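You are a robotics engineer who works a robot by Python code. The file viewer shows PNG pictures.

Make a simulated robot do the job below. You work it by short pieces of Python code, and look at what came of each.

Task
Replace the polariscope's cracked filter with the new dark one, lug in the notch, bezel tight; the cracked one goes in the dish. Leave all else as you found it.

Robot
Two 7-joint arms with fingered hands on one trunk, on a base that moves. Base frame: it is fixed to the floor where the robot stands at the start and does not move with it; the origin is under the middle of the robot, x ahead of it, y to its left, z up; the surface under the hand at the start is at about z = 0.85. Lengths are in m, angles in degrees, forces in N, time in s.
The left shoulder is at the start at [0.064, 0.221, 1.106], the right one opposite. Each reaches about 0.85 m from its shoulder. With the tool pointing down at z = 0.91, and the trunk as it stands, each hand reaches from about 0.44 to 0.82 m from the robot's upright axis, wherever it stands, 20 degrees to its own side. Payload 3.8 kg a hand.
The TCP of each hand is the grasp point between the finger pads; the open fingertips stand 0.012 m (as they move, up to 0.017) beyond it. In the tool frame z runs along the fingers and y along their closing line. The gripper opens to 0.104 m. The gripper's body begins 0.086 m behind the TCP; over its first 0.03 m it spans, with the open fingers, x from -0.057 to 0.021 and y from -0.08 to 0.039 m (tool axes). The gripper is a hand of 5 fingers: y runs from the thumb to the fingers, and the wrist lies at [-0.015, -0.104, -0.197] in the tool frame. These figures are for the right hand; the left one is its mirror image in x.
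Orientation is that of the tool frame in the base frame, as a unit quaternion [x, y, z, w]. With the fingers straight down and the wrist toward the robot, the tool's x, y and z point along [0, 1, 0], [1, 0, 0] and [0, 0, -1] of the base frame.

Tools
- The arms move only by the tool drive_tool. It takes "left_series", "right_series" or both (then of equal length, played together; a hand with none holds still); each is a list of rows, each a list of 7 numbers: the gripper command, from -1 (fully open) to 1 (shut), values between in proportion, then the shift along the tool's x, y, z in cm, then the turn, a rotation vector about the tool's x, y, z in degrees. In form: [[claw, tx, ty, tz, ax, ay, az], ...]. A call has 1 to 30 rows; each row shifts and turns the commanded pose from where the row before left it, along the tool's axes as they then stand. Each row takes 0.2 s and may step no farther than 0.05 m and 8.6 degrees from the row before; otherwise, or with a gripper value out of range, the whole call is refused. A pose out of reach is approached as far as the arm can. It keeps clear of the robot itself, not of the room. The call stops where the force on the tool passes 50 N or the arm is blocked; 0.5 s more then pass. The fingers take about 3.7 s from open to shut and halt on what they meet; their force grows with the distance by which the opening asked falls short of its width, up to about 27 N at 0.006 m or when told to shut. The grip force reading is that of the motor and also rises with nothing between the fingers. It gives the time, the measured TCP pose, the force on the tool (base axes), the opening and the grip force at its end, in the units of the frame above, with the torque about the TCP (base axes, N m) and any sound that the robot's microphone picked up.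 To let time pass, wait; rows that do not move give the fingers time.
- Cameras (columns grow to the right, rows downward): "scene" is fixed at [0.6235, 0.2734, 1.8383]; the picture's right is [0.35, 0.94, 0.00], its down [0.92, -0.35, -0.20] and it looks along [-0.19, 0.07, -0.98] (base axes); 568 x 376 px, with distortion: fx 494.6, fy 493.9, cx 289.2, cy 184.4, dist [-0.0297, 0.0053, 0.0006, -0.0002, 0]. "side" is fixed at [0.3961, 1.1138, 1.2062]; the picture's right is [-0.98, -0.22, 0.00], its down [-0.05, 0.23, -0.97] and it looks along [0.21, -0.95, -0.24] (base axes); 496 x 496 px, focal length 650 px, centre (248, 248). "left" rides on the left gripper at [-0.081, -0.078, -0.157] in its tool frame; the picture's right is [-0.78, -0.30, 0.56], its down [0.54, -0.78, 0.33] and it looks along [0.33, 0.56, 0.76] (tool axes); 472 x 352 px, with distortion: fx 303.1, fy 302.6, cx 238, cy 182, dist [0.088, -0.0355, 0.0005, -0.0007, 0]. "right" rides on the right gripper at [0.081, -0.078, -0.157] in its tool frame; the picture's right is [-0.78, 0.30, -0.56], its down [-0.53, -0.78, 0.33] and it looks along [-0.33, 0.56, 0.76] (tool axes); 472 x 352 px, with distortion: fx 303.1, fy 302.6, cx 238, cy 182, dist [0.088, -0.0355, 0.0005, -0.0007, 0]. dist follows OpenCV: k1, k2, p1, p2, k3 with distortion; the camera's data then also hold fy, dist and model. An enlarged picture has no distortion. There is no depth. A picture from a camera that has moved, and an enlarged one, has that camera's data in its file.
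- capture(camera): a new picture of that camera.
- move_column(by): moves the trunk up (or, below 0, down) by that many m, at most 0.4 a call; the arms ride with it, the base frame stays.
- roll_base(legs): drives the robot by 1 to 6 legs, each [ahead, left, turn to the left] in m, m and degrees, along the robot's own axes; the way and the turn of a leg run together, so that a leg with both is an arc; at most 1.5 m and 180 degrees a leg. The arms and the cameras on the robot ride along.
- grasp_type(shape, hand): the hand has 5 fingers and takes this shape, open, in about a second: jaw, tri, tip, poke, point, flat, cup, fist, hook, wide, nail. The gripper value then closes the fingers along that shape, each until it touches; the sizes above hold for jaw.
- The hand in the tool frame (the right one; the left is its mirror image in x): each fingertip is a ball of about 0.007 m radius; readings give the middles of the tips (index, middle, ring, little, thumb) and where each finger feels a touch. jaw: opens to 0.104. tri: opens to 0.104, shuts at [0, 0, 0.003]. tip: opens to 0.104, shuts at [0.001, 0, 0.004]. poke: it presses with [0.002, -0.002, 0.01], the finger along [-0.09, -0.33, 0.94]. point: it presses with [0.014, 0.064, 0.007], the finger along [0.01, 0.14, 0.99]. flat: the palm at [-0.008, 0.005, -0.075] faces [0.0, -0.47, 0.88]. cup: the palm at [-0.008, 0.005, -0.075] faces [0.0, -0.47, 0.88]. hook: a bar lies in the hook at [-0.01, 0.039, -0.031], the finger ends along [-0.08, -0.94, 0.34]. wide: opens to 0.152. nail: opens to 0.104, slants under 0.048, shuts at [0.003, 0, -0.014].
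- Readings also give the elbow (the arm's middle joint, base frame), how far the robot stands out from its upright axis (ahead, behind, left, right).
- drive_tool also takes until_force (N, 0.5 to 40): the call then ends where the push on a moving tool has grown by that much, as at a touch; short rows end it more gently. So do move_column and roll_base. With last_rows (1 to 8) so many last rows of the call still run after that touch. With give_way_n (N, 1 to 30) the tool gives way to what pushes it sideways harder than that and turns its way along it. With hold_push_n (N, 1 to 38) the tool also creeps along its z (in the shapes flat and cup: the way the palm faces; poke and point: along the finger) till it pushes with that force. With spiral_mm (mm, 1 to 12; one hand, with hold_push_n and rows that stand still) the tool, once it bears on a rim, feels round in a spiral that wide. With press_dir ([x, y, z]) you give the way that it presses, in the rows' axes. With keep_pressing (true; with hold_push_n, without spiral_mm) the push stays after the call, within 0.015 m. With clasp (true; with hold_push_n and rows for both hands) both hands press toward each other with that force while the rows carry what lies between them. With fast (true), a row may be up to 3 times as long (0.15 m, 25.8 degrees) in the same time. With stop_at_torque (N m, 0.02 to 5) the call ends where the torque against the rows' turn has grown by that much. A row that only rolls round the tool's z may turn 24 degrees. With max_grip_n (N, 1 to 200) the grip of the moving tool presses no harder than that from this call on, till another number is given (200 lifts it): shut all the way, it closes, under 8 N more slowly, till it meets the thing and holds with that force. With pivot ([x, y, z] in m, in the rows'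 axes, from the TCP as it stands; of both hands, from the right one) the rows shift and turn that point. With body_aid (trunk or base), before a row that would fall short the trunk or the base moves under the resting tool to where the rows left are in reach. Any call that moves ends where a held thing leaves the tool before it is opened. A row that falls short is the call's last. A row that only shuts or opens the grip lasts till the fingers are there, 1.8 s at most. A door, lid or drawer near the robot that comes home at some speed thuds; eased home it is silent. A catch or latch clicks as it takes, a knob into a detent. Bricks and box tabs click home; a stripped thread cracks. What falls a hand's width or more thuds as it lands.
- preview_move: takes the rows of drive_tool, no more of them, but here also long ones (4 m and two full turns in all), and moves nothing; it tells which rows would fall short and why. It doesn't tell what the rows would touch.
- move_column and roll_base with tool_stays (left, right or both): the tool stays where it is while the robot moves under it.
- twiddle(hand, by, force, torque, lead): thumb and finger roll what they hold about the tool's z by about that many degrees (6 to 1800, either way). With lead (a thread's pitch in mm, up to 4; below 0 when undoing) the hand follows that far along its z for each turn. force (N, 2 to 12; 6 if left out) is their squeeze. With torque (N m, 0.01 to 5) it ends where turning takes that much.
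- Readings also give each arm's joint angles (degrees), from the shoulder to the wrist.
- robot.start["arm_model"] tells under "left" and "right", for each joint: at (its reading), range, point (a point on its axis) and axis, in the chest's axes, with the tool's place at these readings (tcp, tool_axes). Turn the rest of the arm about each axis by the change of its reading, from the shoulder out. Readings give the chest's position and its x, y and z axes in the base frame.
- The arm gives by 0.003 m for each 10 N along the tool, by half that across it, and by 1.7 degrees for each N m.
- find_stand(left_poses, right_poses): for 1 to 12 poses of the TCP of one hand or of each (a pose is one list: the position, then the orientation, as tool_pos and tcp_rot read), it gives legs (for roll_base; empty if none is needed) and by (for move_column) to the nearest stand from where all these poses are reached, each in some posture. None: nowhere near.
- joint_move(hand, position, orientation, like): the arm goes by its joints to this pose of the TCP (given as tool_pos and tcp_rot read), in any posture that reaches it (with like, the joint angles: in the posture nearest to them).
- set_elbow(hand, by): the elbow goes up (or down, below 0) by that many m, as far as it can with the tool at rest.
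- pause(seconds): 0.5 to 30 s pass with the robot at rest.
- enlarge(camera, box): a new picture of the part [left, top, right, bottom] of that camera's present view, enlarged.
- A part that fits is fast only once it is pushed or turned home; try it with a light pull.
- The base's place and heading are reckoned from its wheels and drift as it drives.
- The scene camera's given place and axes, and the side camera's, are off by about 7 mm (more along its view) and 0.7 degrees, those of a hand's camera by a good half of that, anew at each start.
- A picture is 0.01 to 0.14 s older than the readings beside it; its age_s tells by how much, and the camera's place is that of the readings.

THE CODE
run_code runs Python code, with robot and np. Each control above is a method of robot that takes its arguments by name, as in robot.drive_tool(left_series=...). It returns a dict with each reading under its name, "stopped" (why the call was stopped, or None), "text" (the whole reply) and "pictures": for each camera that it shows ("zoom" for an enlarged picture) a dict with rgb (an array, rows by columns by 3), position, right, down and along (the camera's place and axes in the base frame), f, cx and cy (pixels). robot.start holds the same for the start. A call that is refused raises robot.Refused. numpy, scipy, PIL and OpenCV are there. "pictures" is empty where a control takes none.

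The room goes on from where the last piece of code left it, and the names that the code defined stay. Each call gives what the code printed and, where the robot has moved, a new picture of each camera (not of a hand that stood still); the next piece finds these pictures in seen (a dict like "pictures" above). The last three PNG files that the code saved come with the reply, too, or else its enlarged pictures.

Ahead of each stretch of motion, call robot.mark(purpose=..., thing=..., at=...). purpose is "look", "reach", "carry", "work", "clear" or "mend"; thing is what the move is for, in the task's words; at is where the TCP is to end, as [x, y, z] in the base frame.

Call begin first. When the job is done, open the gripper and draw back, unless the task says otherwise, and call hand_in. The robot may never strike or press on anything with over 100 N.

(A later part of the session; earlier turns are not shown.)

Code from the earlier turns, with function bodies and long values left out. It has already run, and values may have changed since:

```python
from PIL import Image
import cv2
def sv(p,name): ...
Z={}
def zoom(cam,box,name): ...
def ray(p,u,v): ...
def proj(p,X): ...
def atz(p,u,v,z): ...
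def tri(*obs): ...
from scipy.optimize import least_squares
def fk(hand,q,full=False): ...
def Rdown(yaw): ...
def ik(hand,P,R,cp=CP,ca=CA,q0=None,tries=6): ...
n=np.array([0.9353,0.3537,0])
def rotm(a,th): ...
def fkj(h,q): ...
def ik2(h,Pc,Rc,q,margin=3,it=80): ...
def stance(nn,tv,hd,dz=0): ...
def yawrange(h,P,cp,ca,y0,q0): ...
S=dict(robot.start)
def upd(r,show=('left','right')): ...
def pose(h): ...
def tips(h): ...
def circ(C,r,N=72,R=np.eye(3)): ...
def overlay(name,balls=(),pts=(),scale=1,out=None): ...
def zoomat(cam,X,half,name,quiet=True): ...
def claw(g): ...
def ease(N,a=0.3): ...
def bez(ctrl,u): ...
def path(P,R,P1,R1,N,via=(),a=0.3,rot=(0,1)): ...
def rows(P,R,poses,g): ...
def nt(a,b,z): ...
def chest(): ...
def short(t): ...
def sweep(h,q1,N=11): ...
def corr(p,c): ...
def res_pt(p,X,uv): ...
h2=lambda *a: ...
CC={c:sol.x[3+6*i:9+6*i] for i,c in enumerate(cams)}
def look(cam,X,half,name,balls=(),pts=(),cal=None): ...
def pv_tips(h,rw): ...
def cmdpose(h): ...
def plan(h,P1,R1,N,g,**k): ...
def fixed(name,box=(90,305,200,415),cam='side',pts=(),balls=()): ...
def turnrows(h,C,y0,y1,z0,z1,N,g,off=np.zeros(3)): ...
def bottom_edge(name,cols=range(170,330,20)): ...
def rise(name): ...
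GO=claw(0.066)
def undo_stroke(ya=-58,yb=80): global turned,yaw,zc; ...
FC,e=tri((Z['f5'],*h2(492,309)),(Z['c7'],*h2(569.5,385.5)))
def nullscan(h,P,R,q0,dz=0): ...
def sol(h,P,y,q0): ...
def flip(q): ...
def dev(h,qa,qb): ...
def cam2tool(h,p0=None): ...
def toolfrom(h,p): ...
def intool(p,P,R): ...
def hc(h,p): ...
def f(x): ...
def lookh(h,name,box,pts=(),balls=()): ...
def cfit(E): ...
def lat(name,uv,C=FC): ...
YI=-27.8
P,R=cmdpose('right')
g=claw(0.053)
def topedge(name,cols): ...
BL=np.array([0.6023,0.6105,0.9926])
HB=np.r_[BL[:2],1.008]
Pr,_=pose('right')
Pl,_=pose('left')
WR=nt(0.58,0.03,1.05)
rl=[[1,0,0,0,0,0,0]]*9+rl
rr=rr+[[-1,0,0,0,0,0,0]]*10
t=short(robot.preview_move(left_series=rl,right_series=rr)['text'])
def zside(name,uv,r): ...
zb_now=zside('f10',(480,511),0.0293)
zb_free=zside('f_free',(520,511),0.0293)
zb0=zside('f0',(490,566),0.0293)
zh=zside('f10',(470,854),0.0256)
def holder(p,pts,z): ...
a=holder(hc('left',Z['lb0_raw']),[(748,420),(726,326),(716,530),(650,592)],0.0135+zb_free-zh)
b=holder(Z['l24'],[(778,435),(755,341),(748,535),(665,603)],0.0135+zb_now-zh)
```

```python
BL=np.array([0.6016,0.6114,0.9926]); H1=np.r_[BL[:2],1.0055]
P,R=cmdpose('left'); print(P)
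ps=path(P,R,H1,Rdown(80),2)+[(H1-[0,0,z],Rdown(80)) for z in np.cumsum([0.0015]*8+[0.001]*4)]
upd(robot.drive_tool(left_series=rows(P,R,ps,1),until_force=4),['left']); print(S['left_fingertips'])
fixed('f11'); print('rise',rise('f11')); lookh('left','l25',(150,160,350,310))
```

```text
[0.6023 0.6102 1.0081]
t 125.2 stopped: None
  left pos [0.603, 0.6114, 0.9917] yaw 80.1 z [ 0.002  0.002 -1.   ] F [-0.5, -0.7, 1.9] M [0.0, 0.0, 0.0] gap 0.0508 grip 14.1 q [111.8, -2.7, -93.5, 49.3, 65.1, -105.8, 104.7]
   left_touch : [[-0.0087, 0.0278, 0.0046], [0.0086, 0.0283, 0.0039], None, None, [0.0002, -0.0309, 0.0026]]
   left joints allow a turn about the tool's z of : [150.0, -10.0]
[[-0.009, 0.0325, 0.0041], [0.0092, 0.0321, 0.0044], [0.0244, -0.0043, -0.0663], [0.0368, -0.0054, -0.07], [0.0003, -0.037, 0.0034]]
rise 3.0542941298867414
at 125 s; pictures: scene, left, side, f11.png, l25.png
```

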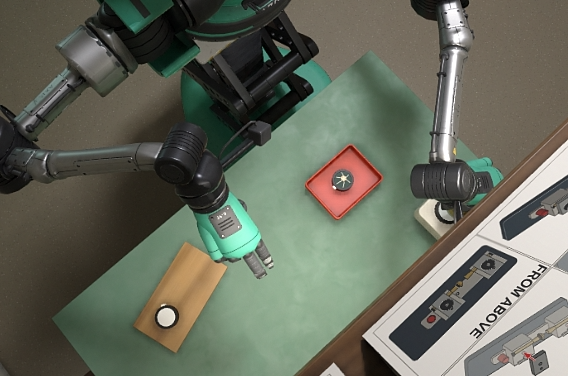

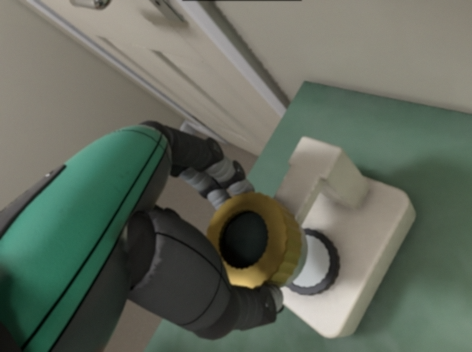

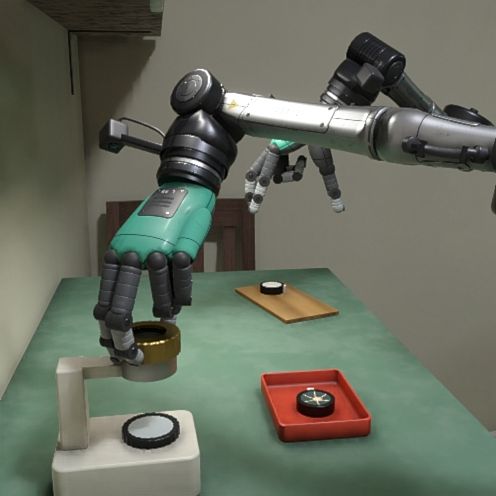

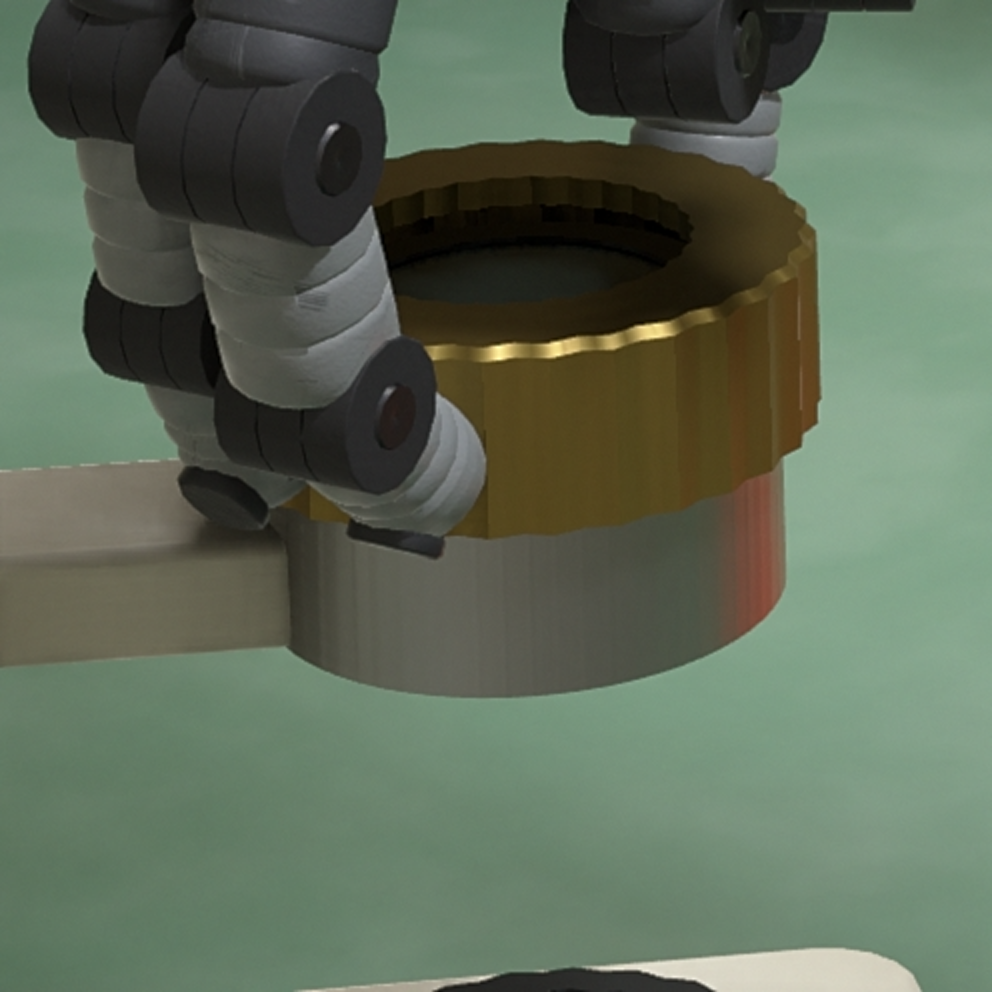

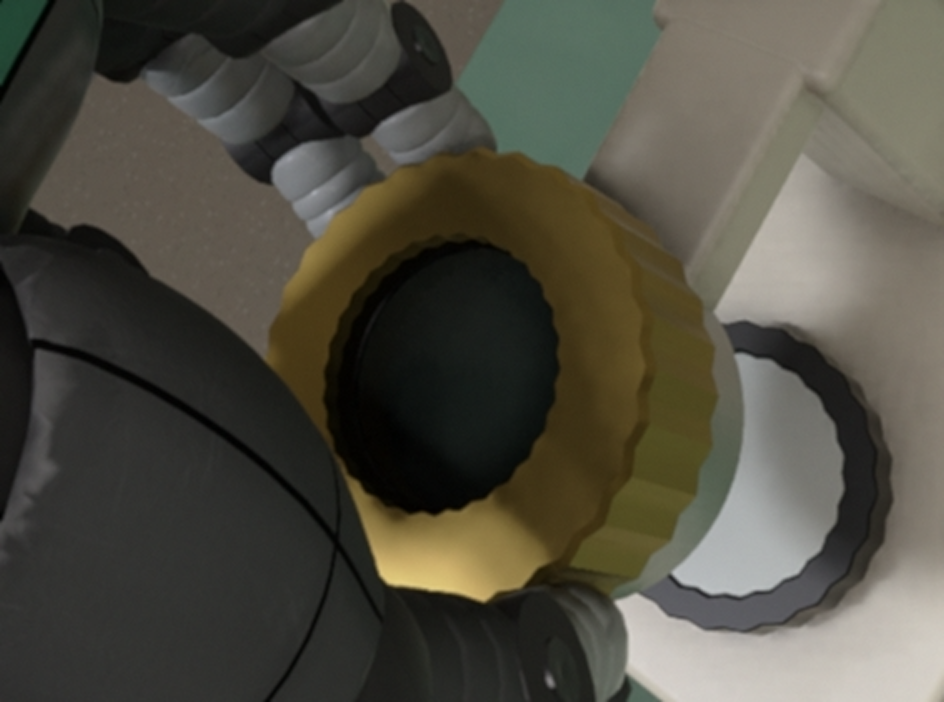

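```python
robot.mark(purpose='work',thing='bezel',at=[0.602,0.611,0.989])
upd(robot.drive_tool(left_series=turnrows('left',BL,80,-58,0.9895,0.9889,12,1),stop_at_torque=0.2),['left'])
def rise2(name):
    c=range(185,262,6); return float(np.median(bottom_edge('f0',c)-bottom_edge(name,c))/4.91)
fixed('f12'); print('rise',rise2('f12'))
```

```text
t 128.1 stopped: None
  left pos [0.6028, 0.6103, 0.9905] yaw -58.2 z [ 0.005 -0.005 -1.   ] F [1.0, -1.9, 2.2] M [-0.06, -0.03, 0.01] gap 0.0508 grip 13.8 q [100.9, 16.9, -72.7, 51.6, 105.7, -76.8, -45.7]
   left_touch : [[-0.0096, 0.029, 0.0039], [0.0067, 0.029, 0.0038], None, None, [0.0011, -0.0294, 0.0031]]
   left joints allow a turn about the tool's z of : [20.0, -150.0]
rise 2.5635590050429276
at 128 s; pictures: scene, left, side, f12.png
```

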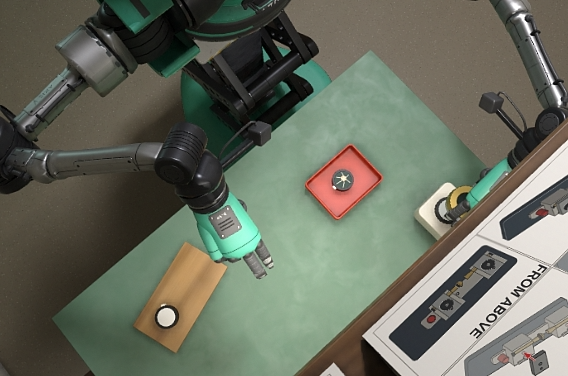

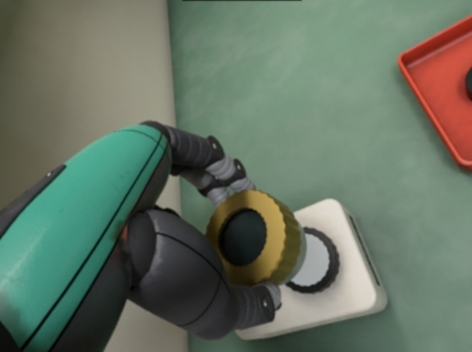

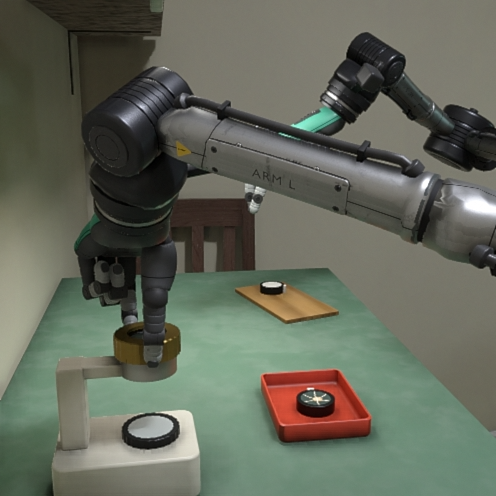

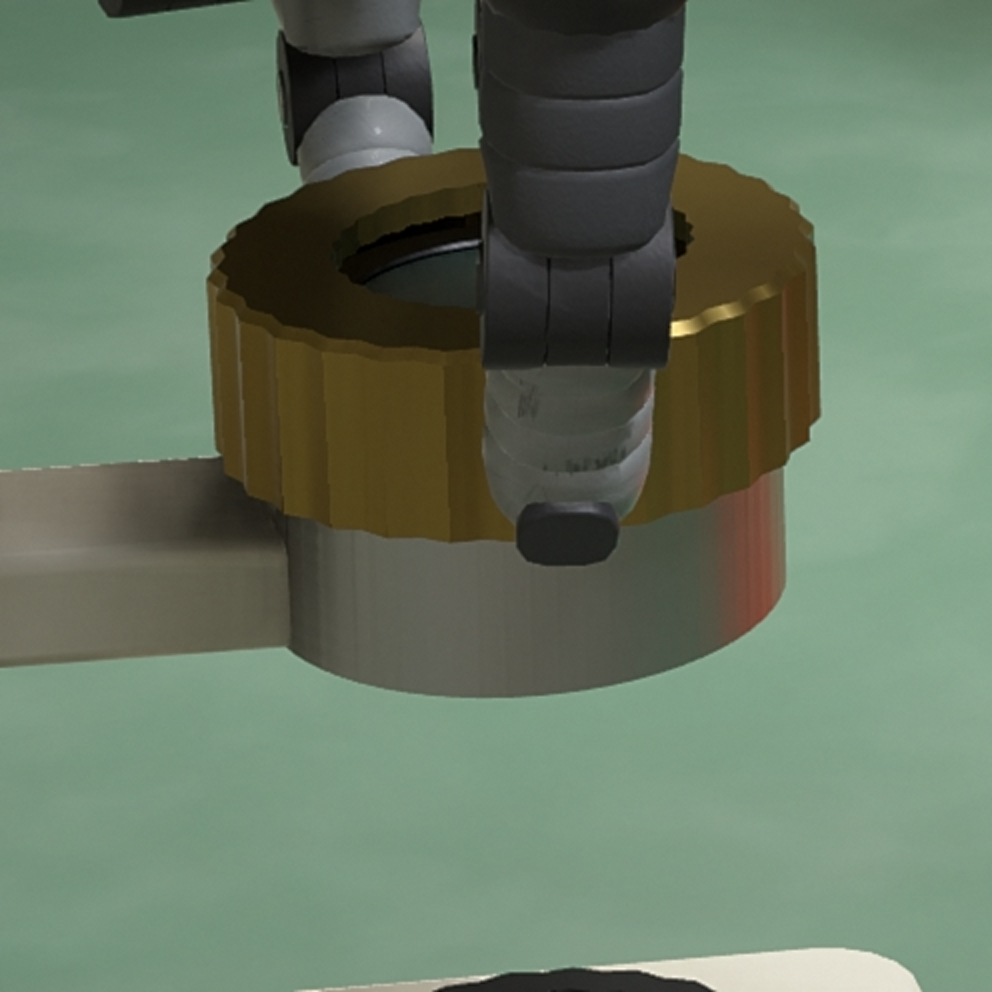

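```python
BL=np.array([0.6019,0.6110,0.9926]); yaw=-58; zc=0.9889; done=138
def do_stroke(ya=80,yb=-58,tq=0.2,grip=14,N=10):
    global yaw,done,zc
    zg=0.9888+(1080-done)/360*0.001
    rw=[[GO,0,0,0,0,0,0]]+turnrows('left',BL,yaw,ya,zc,zg,8,GO)+[[1,0,0,0,0,0,0]]
    r=robot.drive_tool(left_series=rw,max_grip_n=grip); S.update({k:v for k,v in r.items() if k!='pictures'})
    if r['stopped']: print(r['text']); return False
    r=upd(robot.drive_tool(left_series=turnrows('left',BL,ya,yb,zg,zg-0.0005,N,1),stop_at_torque=tq),['left'])
    yaw=yb; done+=ya-yb; zc=zg-0.0005
    fixed('f13'); print('done',done,'rise mm',rise2('f13'))
    return not r['stopped']
for k in range(6):
    if not do_stroke() or abs(rise2('f13')-(1080-done)/360)>0.4: break
```

```text
t 135.6 stopped: None
  left pos [0.602, 0.6103, 0.9906] yaw -58.2 z [ 0.012  0.003 -1.   ] F [2.5, -4.5, 0.2] M [0.02, -0.03, 0.04] gap 0.051 grip 14.0 q [100.6, 16.8, -72.2, 51.8, 104.8, -77.0, -45.8]
   left_touch : [[-0.0081, 0.029, 0.0041], [0.008, 0.0276, 0.0038], None, None, [0.0008, -0.0302, 0.0036]]
   left joints allow a turn about the tool's z of : [20.0, -150.0]
done 276 rise mm 2.184305743735181
t 143.4 stopped: None
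  left pos [0.6028, 0.6102, 0.99] yaw -58.3 z [ 0.002 -0.006 -1.   ] F [3.1, -2.8, -0.2] M [0.0, 0.0, 0.02] gap 0.0516 grip 14.2 q [100.9, 16.5, -72.2, 51.2, 105.3, -77.4, -45.9]
   left_touch : [[-0.0077, 0.0294, 0.0032], [0.0075, 0.0275, 0.004], None, None, [-0.0007, -0.0297, 0.0036]]
   left joints allow a turn about the tool's z of : [20.0, -150.0]
done 414 rise mm 1.7813902207530439
t 150.8 stopped: None
  left pos [0.602, 0.6089, 0.9889] yaw -57.8 z [ 0.009 -0.002 -1.   ] F [2.3, -3.0, 0.1] M [-0.03, 0.0, 0.02] gap 0.0508 grip 14.0 q [100.4, 17.1, -71.7, 52.6, 104.2, -76.9, -44.9]
   left_touch : [[-0.0083, 0.0296, 0.0038], [0.0081, 0.0286, 0.0045], None, None, [0.0002, -0.0302, 0.0025]]
   left joints allow a turn about the tool's z of : [20.0, -150.0]
done 552 rise mm 1.453206775109364
t 158.3 stopped: None
  left pos [0.6019, 0.6106, 0.9897] yaw -58.2 z [-0.002 -0.001 -1.   ] F [2.2, -1.6, 2.4] M [-0.01, -0.01, 0.01] gap 0.051 grip 14.0 q [100.9, 16.5, -72.7, 50.9, 105.5, -77.2, -46.0]
   left_touch : [[-0.0076, 0.0301, 0.0035], [0.0063, 0.0292, 0.0038], None, None, [-0.0002, -0.0292, 0.0031]]
   left joints allow a turn about the tool's z of : [20.0, -150.0]
done 690 rise mm 0.9560854259334616
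t 165.6 stopped: None
  left pos [0.6028, 0.6079, 0.9901] yaw -58.3 z [ 0.01   0.001 -1.   ] F [1.1, -3.9, -0.2] M [-0.01, -0.04, -0.03] gap 0.0503 grip 13.7 q [101.6, 16.9, -74.4, 51.7, 106.8, -76.1, -45.9]
   left_touch : [[-0.0081, 0.0274, 0.0044], [0.0087, 0.0272, 0.0041], None, None, [-0.0004, -0.0324, 0.0036]]
   left joints allow a turn about the tool's z of : [20.0, -150.0]
done 828 rise mm 0.5542210526096215
t 173.4 stopped: None
  left pos [0.6026, 0.6088, 0.9893] yaw -58.1 z [ 0.004  0.001 -1.   ] F [1.0, -4.5, 1.1] M [-0.09, -0.02, 0.02] gap 0.0511 grip 13.5 q [102.2, 16.9, -75.4, 51.4, 107.7, -75.9, -45.8]
   left_touch : [[-0.008, 0.0284, 0.0033], [0.0071, 0.0283, 0.0041], None, None, [-0.001, -0.0292, 0.0025]]
   left joints allow a turn about the tool's z of : [20.0, -150.0]
done 966 rise mm 0.22763706110889484
at 173 s; pictures: scene, side, f13.png
```

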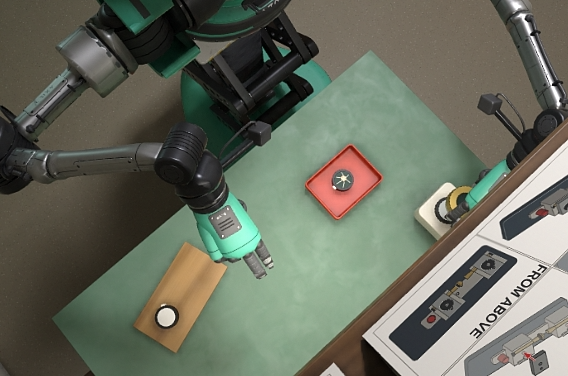

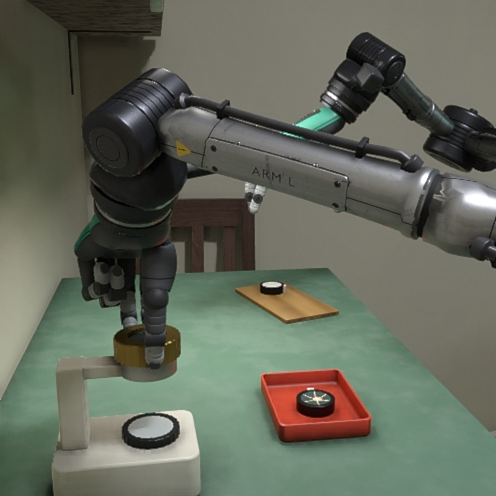

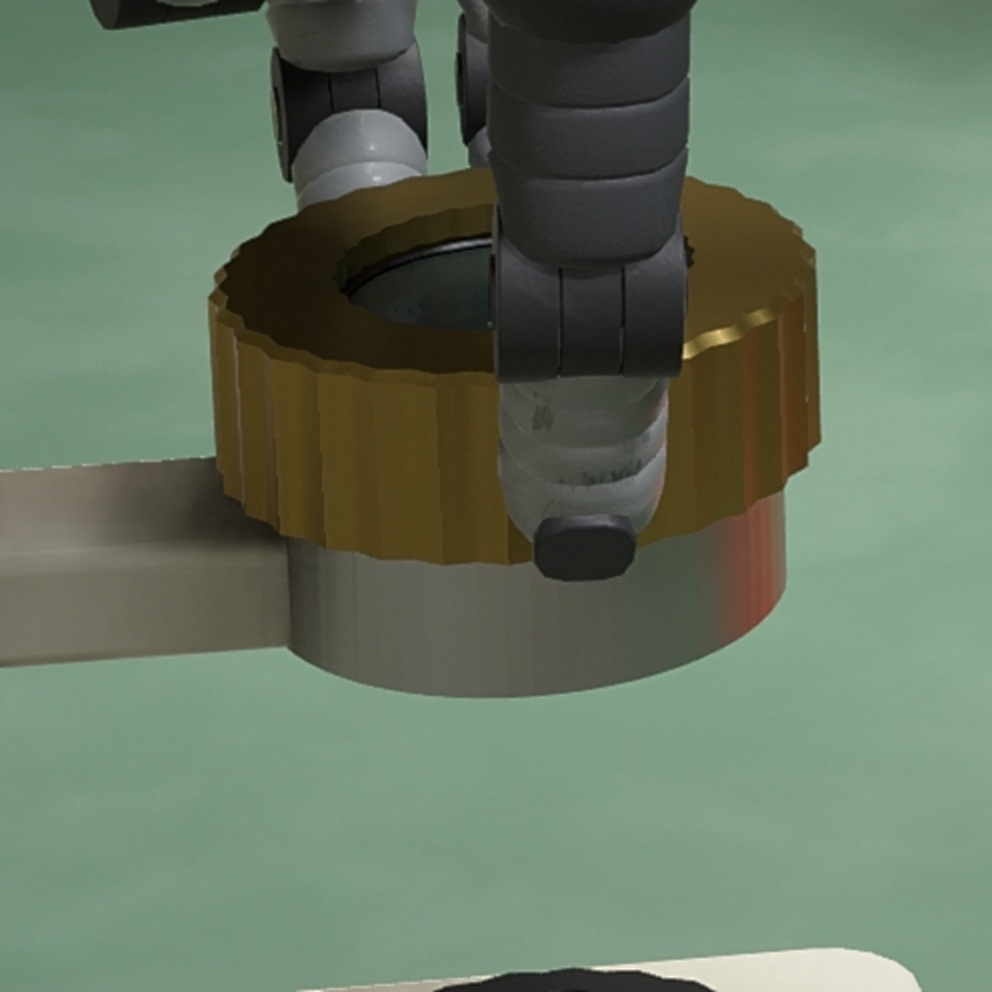

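```python
BL=np.array([0.6022,0.6105,0.9926])
do_stroke(ya=82,yb=-18,tq=0.22,grip=20,N=11); print(S['left_fingertips']); print(S['text'][-300:])
```

```text
t 180.5 stopped: None
  left pos [0.6045, 0.6094, 0.9879] yaw -17.8 z [ 0.     0.003 -1.   ] F [1.8, -2.5, 0.2] M [0.04, 0.02, 0.18] gap 0.0481 grip 19.5 q [107.2, 26.5, -86.0, 75.8, 86.5, -61.5, 12.1]
   left_touch : [[-0.0085, 0.027, 0.0047], [0.0067, 0.0269, 0.0042], None, None, [-0.003, -0.0311, 0.003]]
   left joints allow a turn about the tool's z of : [60.0, -110.0]
done 1066 rise mm -0.00881434667350765
[[-0.0091, 0.0313, 0.0046], [0.0075, 0.0313, 0.0045], [0.025, -0.0037, -0.0657], [0.0366, -0.0054, -0.0697], [-0.003, -0.036, 0.0032]]
bout the tool's z of: [60.0, -110.0]
trunk travel left (down, up): [-0.189, 0.268]
robot x, y, heading: [0.0114, 0.3597, 21.0]
stands out: [0.703, 0.381, 0.394, 0.578]
chest position: [0.0363, 0.3703, 1.1141]
chest axes: [[0.9163, 0.3535, -0.1884], [-0.3599, 0.933, 0.0005], [0.1759, 0.0674, 0.9821]]
at 180 s; pictures: scene, left, side, f13.png
```

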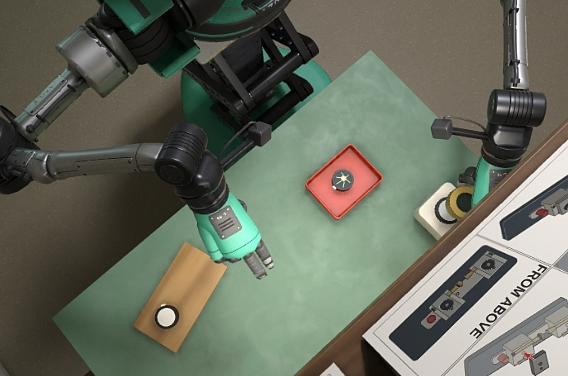

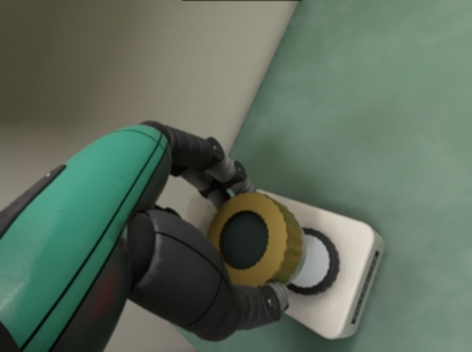

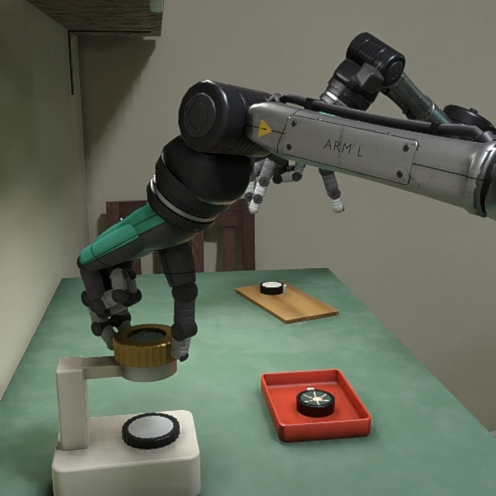

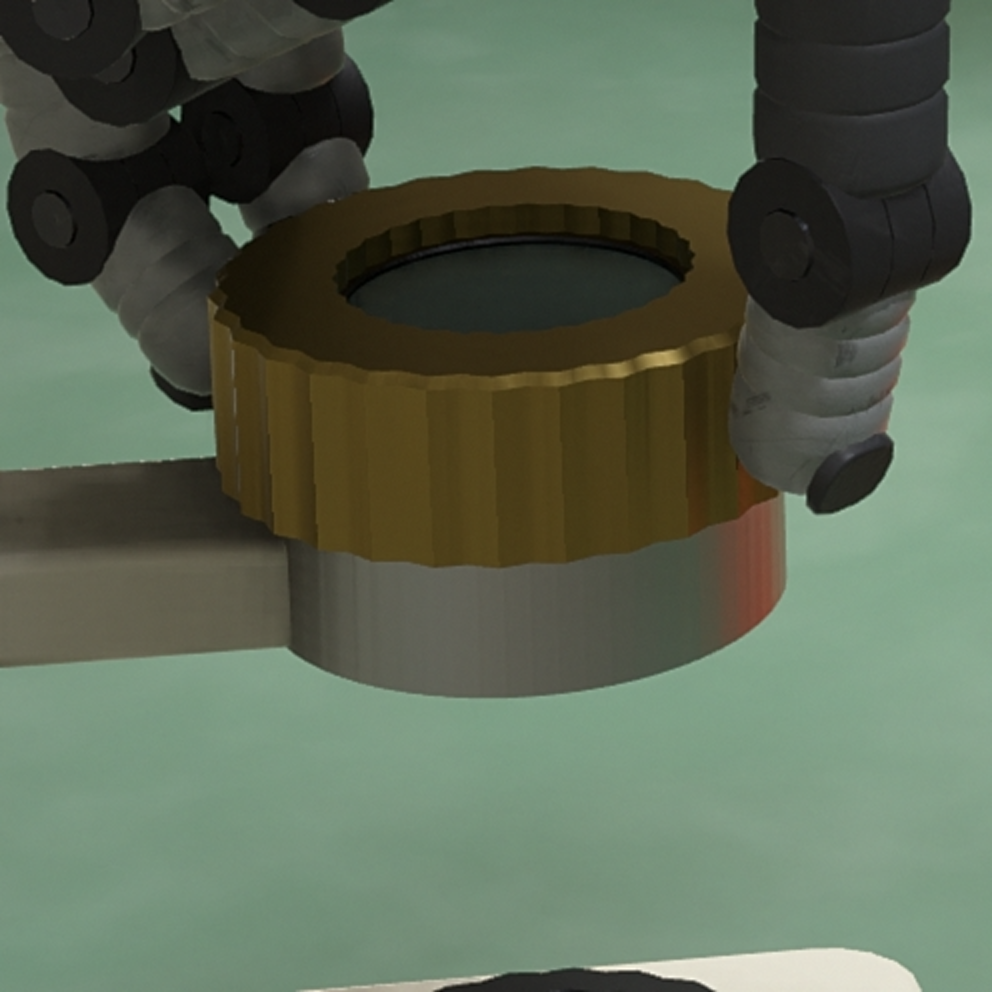

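```python
Z['f_snug']=Z['f13']
upd(robot.drive_tool(left_series=[[1,0,0,0,0,0,2.0]]*11+[[1,0,0,0,0,0,0]]*2,stop_at_torque=0.2),['left']); print(S['left_fingertips'])
fixed('f14')
from scipy.ndimage import map_coordinates
CZ=np.array([0.6046,0.6077,0])
def unwrap(name):
    a=np.radians(np.arange(45,180,0.125)); zs=np.linspace(0.994,0.972,110)
    X=np.stack(np.broadcast_arrays(CZ[0]+0.0291*np.cos(a)[None],CZ[1]+0.0291*np.sin(a)[None],zs[:,None]),-1)
    uv=proj(Z[name],X.reshape(-1,3)); im=Z[name]['rgb'].astype(float)
    return np.stack([map_coordinates(im[...,c],[uv[:,1],uv[:,0]],order=1).reshape(X.shape[:2]) for c in range(3)],-1)
Z['s1c']=corr(Z['s1'],CC['side'])
Image.fromarray(np.clip(np.vstack([unwrap(k) for k in('s1c','f0','f1','f_snug','f14')])*1.8,0,255).astype(np.uint8)).save('d.png')
```

```text
t 183.0 stopped: stopped in row 11 (left hand): the torque grew by the amount asked; the commanded pose is now the measured one
  left pos [0.6024, 0.6097, 0.9871] yaw -34.5 z [ 0.  0. -1.] F [-2.4, -0.1, -0.4] M [0.0, 0.01, 0.34] gap 0.0484 grip 20.0 q [104.2, 24.6, -81.6, 68.4, 96.9, -64.0, -12.8]
   left_touch : [[-0.0081, 0.026, 0.0047], [0.0075, 0.0261, 0.0035], None, None, [-0.0007, -0.0317, 0.0025]]
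   left joints allow a turn about the tool's z of : [40.0, -130.0]
   stopped in row 11 (left hand) : the torque grew by the amount asked; the commanded pose is now the measured one
[[-0.009, 0.0304, 0.0038], [0.0099, 0.031, 0.0042], [0.025, -0.0037, -0.0657], [0.0366, -0.0054, -0.0697], [-0.0008, -0.0371, 0.0031]]
at 183 s; pictures: scene, left, side, f14.png, d.png
```

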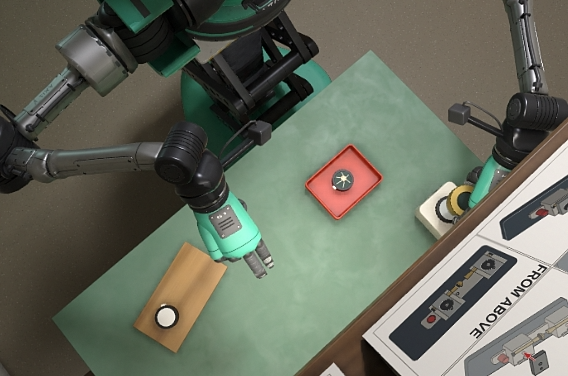

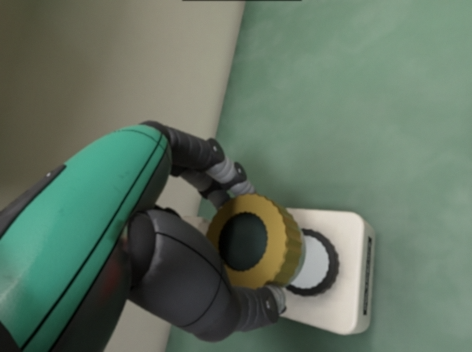

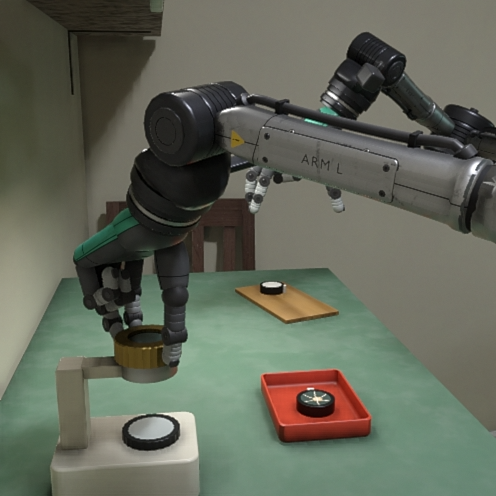

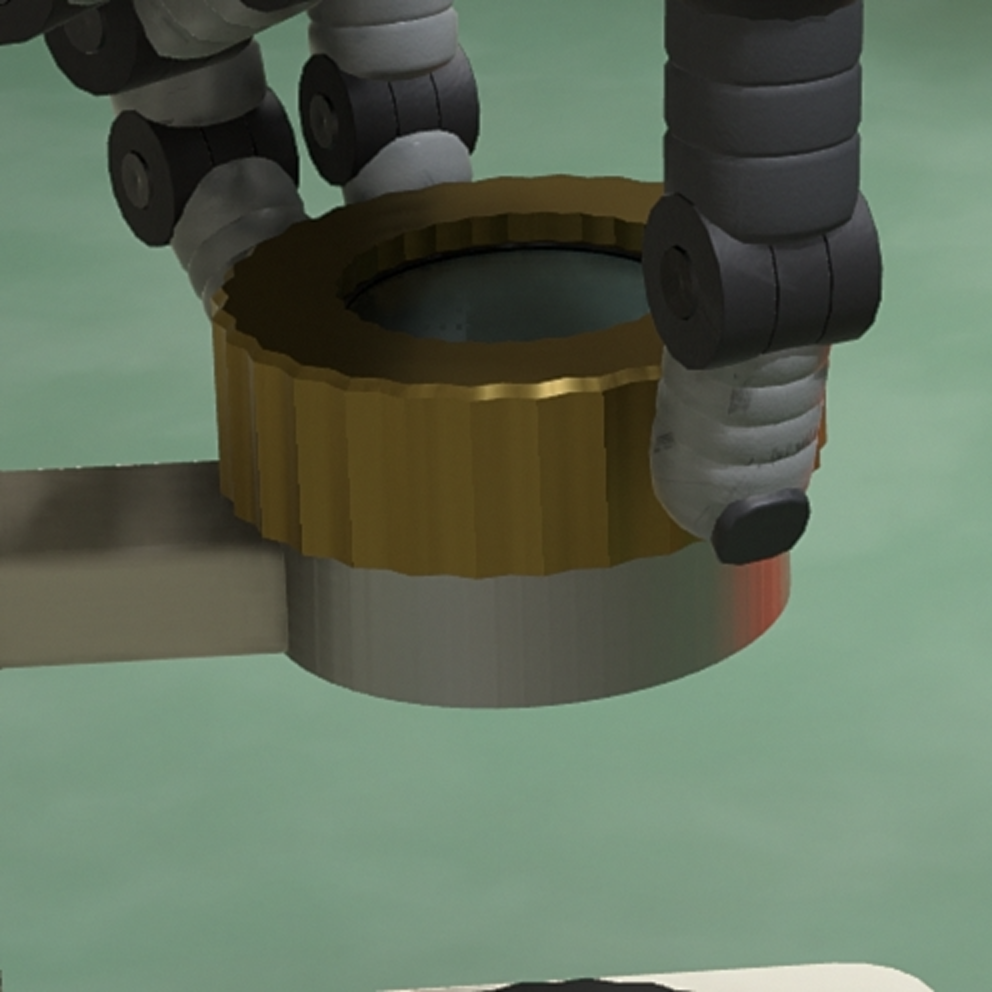

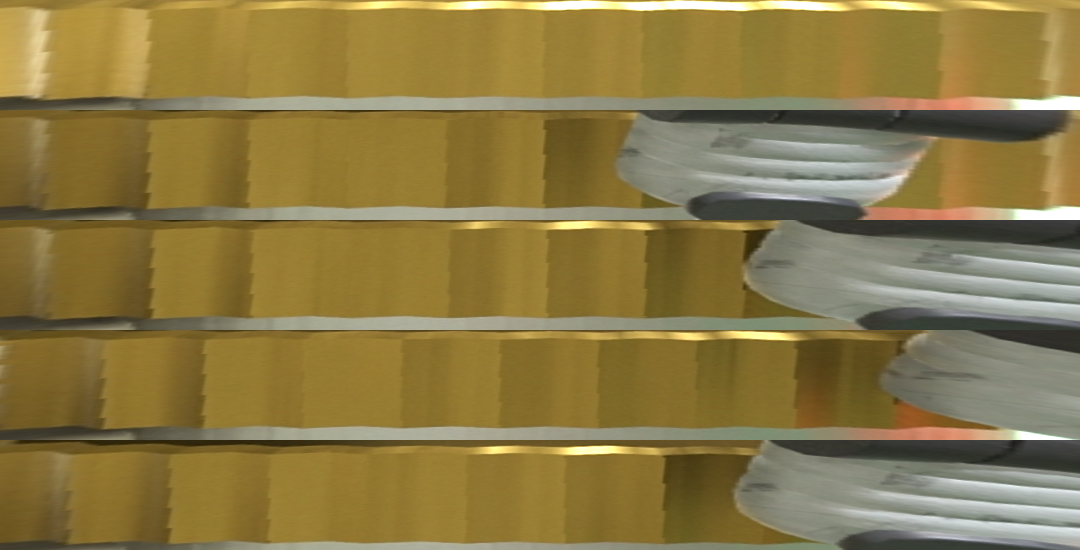

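```python
def edge_sub(name,cols,y0,y1,chan):
    im=Z[name]['rgb'].astype(float); v=chan(im); out=[]
    for c in cols:
        s=v[y0:y1,c]; g=np.abs(np.convolve(s,[1,1,0,-1,-1],'same')); g[:5]=0; g[-5:]=0; k=g.argmax()
        a=s[k-5:k-2].mean(); b=s[k+3:k+6].mean(); out.append(y0+k-3+((s[k-3:k+4]-b)/(a-b)).sum())
    return np.array(out)
rb=lambda im:im[...,0]-im[...,2]; gr=lambda im:im[...,1]-im[...,0]
for k in('f0','f1','f_snug','f2','f12'):
    e=edge_sub(k,range(186,283),255,305,rb); hb=edge_sub(k,range(190,300),330,365,gr); tp=edge_sub(k,range(235,283),60,100,gr)
    print(k,'bezel bottom %.3f holder bottom %.3f diff %.3f top %.3f'%(e.mean(),hb.mean(),hb.mean()-e.mean(),tp.mean()))
fixed('c10',(420,172,510,232),'scene'); fixed('b2',(30,300,226,496))
Image.fromarray(np.hstack([Z['c7']['rgb'],Z['c10']['rgb']]).astype(np.uint8)).save('d.png')
Image.fromarray(cv2.resize(((Z['b0']['rgb'].astype(int)+Z['b2']['rgb'])//2).astype(np.uint8),None,fx=2,fy=2)).save('d2.png')
```

```text
f0 bezel bottom 282.109 holder bottom 347.138 diff 65.028 top 84.631
f1 bezel bottom 281.977 holder bottom 347.188 diff 65.211 top 84.626
f_snug bezel bottom 282.179 holder bottom 347.329 diff 65.150 top 84.740
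f2 bezel bottom 282.389 holder bottom 347.171 diff 64.783 top 83.395
code54:6: RuntimeWarning: divide by zero encountered in divide
  a=s[k-5:k-2].mean(); b=s[k+3:k+6].mean(); out.append(y0+k-3+((s[k-3:k+4]-b)/(a-b)).sum())
numpy/_core/_methods.py:51: RuntimeWarning: invalid value encountered in reduce
  return umr_sum(a, axis, dtype, out, keepdims, initial, where)
code54:6: RuntimeWarning: invalid value encountered in divide
  a=s[k-5:k-2].mean(); b=s[k+3:k+6].mean(); out.append(y0+k-3+((s[k-3:k+4]-b)/(a-b)).sum())
f12 bezel bottom 272.277 holder bottom 347.234 diff 74.957 top nan
at 183 s; pictures: b2.png, d.png, d2.png
```

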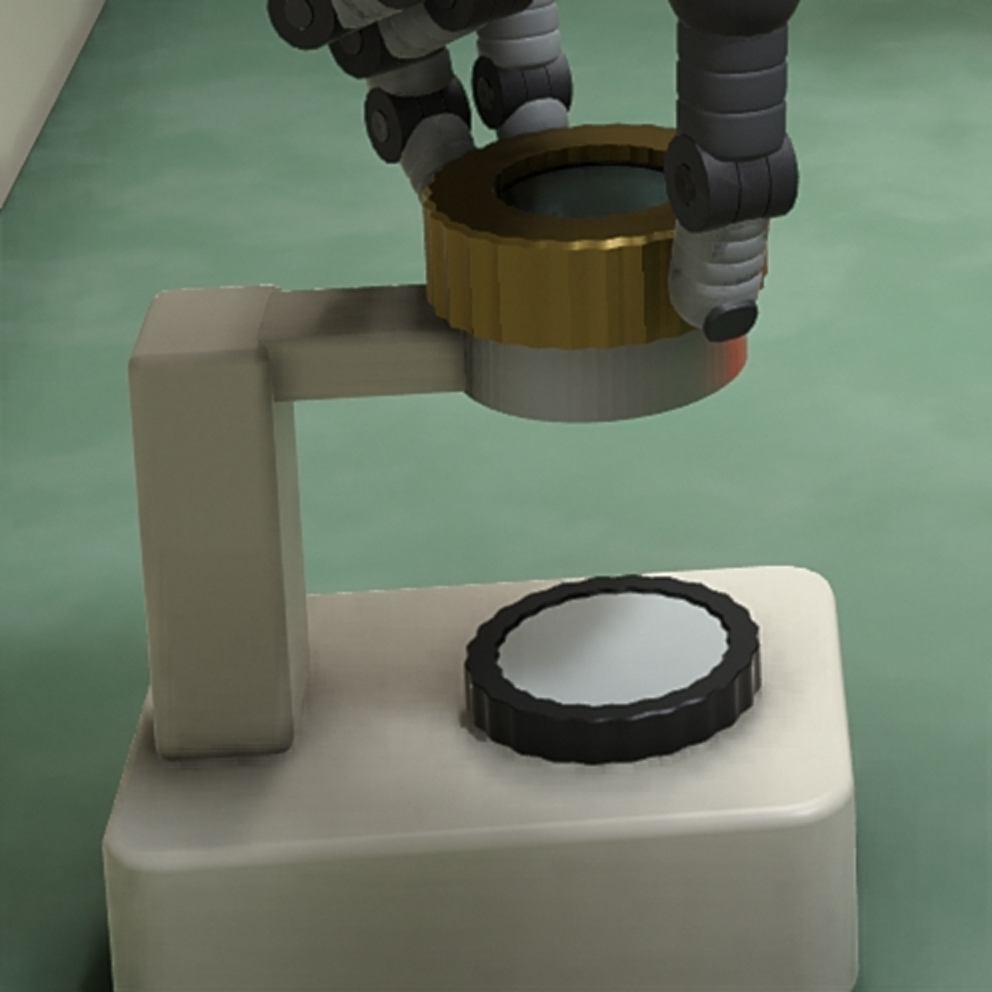

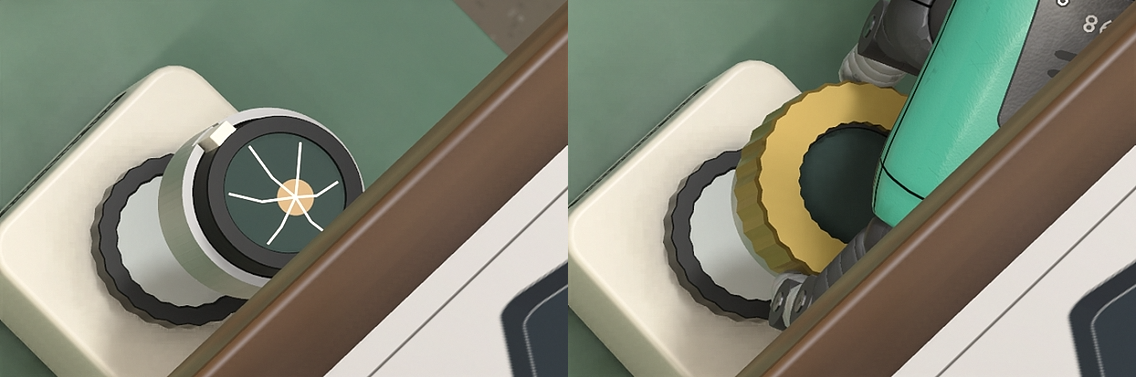

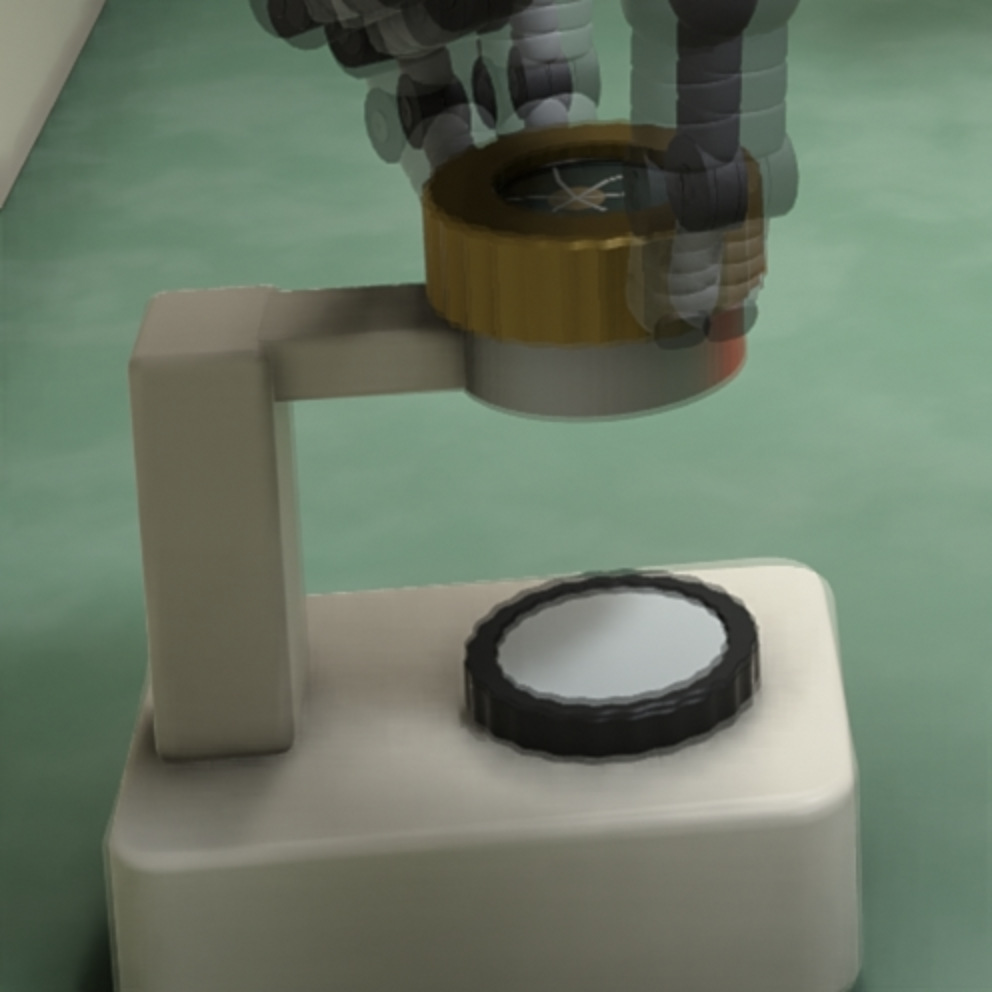

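```python
END=nt(0.60,0.53,1.07); Pl,_=pose('left')
robot.mark(purpose='clear',thing='bezel',at=END.tolist())
g=claw(0.072)
rl=[[g,0,0,0,0,0,0]]+plan('left',END,Rdown(-10),12,[g,g]+[-1]*10,via=[Pl+[0,0,0.05],Pl+[0,0,0.06],Pl+[0,0,0.07]],rot=(0.2,1))
t=short(robot.preview_move(left_series=rl)['text']); print(t); assert 'short' not in t[0]
upd(robot.drive_tool(left_series=rl))
zoom('side',[90,300,210,420],'e1'); zoom('scene',[405,165,495,245],'e2'); zoom('scene',[130,240,240,360],'e3'); zoom('side',[250,350,380,450],'e4')
Image.fromarray(np.hstack([Z['s1']['rgb'],Z['e1']['rgb'],Z['e4']['rgb']]).astype(np.uint8)).save('d.png')
Image.fromarray(np.hstack([Z['c1']['rgb'],Z['e2']['rgb']]).astype(np.uint8)).save('d2.png')
Image.fromarray(np.hstack([Z['c2']['rgb'],Z['e3']['rgb']]).astype(np.uint8)).save('d3.png')
for k in('s1','e1'):
    e=edge_sub(k,range(170,285),255,305,rb); hb=edge_sub(k,range(170,285),315,365,gr); print(k,e.mean(),hb.mean(),hb.mean()-e.mean())
```

```text
left max step cm 3.18 deg 3.32
['every row is in reach']
t 186.9 stopped: None
  left pos [0.3743, 0.7086, 1.0697] yaw -10.1 z [ 0.003 -0.003 -1.   ] F [0.1, 0.6, 0.0] M [0.01, 0.01, -0.01] gap 0.0971 grip 0.0 q [114.5, 71.5, -75.4, 121.1, 95.2, -76.3, 21.6]
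  right pos [0.5292, 0.2337, 1.0503] yaw 10.0 z [-0.     0.003 -1.   ] F [0.4, -0.1, -0.4] M [0.02, 0.01, -0.02] gap 0.0992 grip 0.1 q [121.6, 86.3, -82.6, 130.7, -100.8, 89.0, -126.0]
   left joints allow a turn about the tool's z of : [170.0, -170.0]
e1 (496, 496, 3) {'position': [0.3961, 1.1138, 1.2062], 'right': [-0.976, -0.2179, 0.0], 'down': [-0.0516, 0.2309, -0.9716], 'along': [0.2117, -0.9483, -0.2366], 'f': 2686.0, 'cx': 653.1, 'cy': -214.9, 'age_s': 0.049}
e2 (377, 568, 3) {'position': [0.6235, 0.2734, 1.8383], 'right': [0.3537, 0.9353, 0.0], 'down': [0.916, -0.3464, -0.2023], 'along': [-0.1892, 0.0716, -0.9793], 'f': 2311.6, 'cx': -470.7, 'cy': 91.6, 'age_s': 0.047}
e3 (377, 568, 3) {'position': [0.6235, 0.2734, 1.8383], 'right': [0.3537, 0.9353, 0.0], 'down': [0.916, -0.3464, -0.2023], 'along': [-0.1892, 0.0716, -0.9793], 'f': 1537.3, 'cx': 609.3, 'cy': -173.2, 'age_s': 0.039}
e4 (496, 496, 3) {'position': [0.3961, 1.1138, 1.2062], 'right': [-0.976, -0.2179, 0.0], 'down': [-0.0516, 0.2309, -0.9716], 'along': [0.2117, -0.9483, -0.2366], 'f': 2479.4, 'cx': -7.6, 'cy': -331.9, 'age_s': 0.05}
s1 278.6077291891755 338.3993115475261 59.79158235835064
e1 283.41931522661093 343.3786639677095 59.95934874109855
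at 188 s; pictures: scene, left, side, d.png, d2.png, d3.png
```

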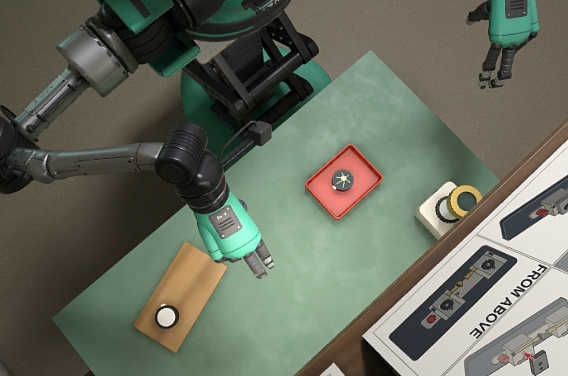

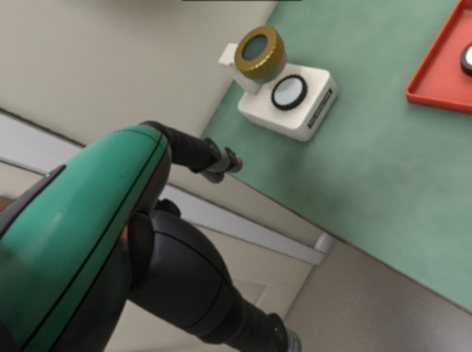

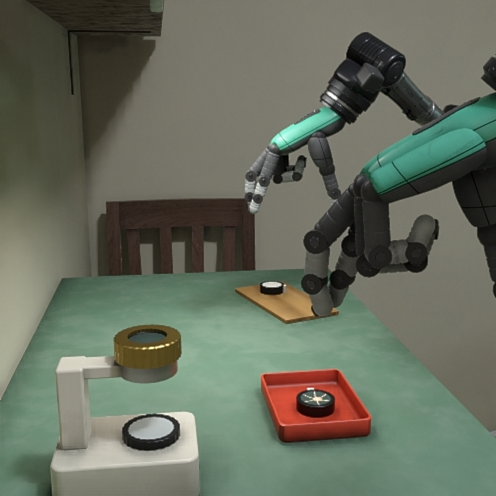

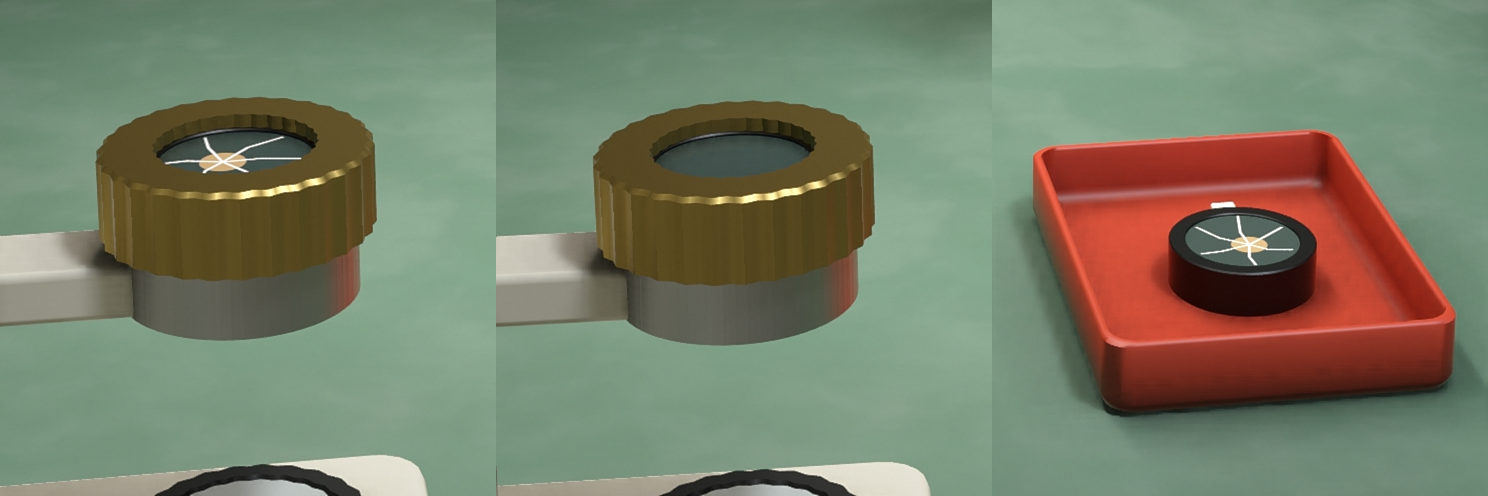

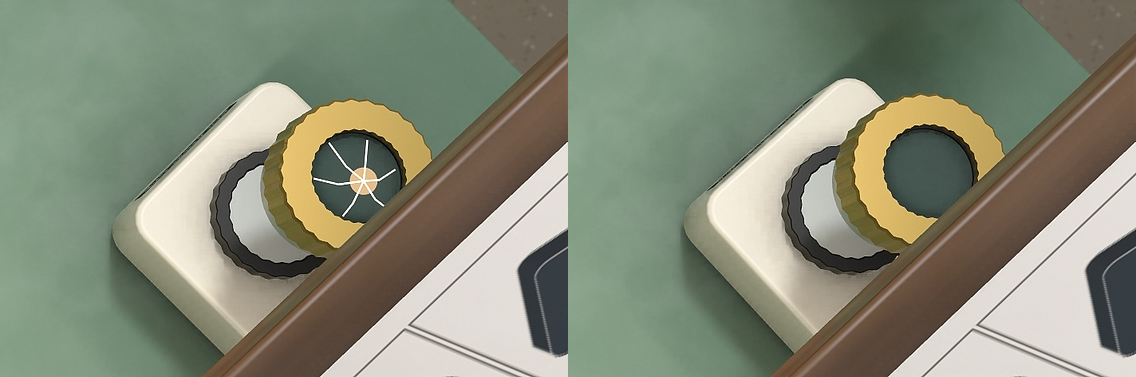

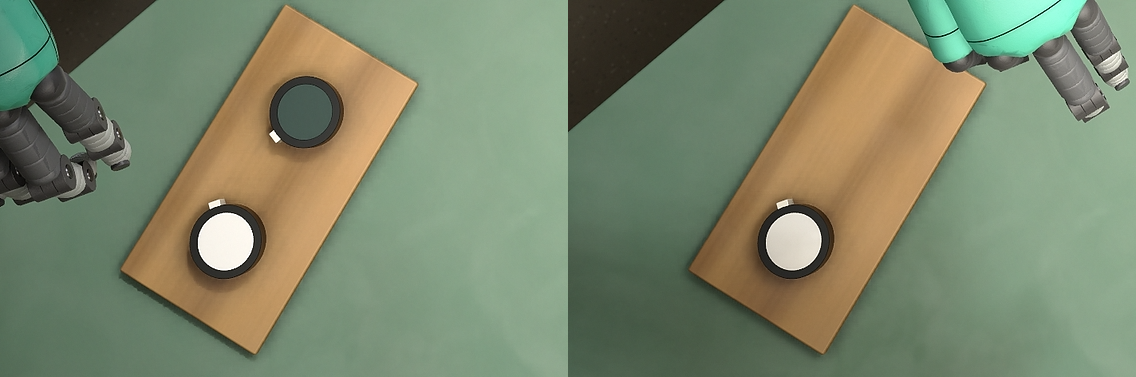

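Request:
hand_in()

```text
Handed in.
```

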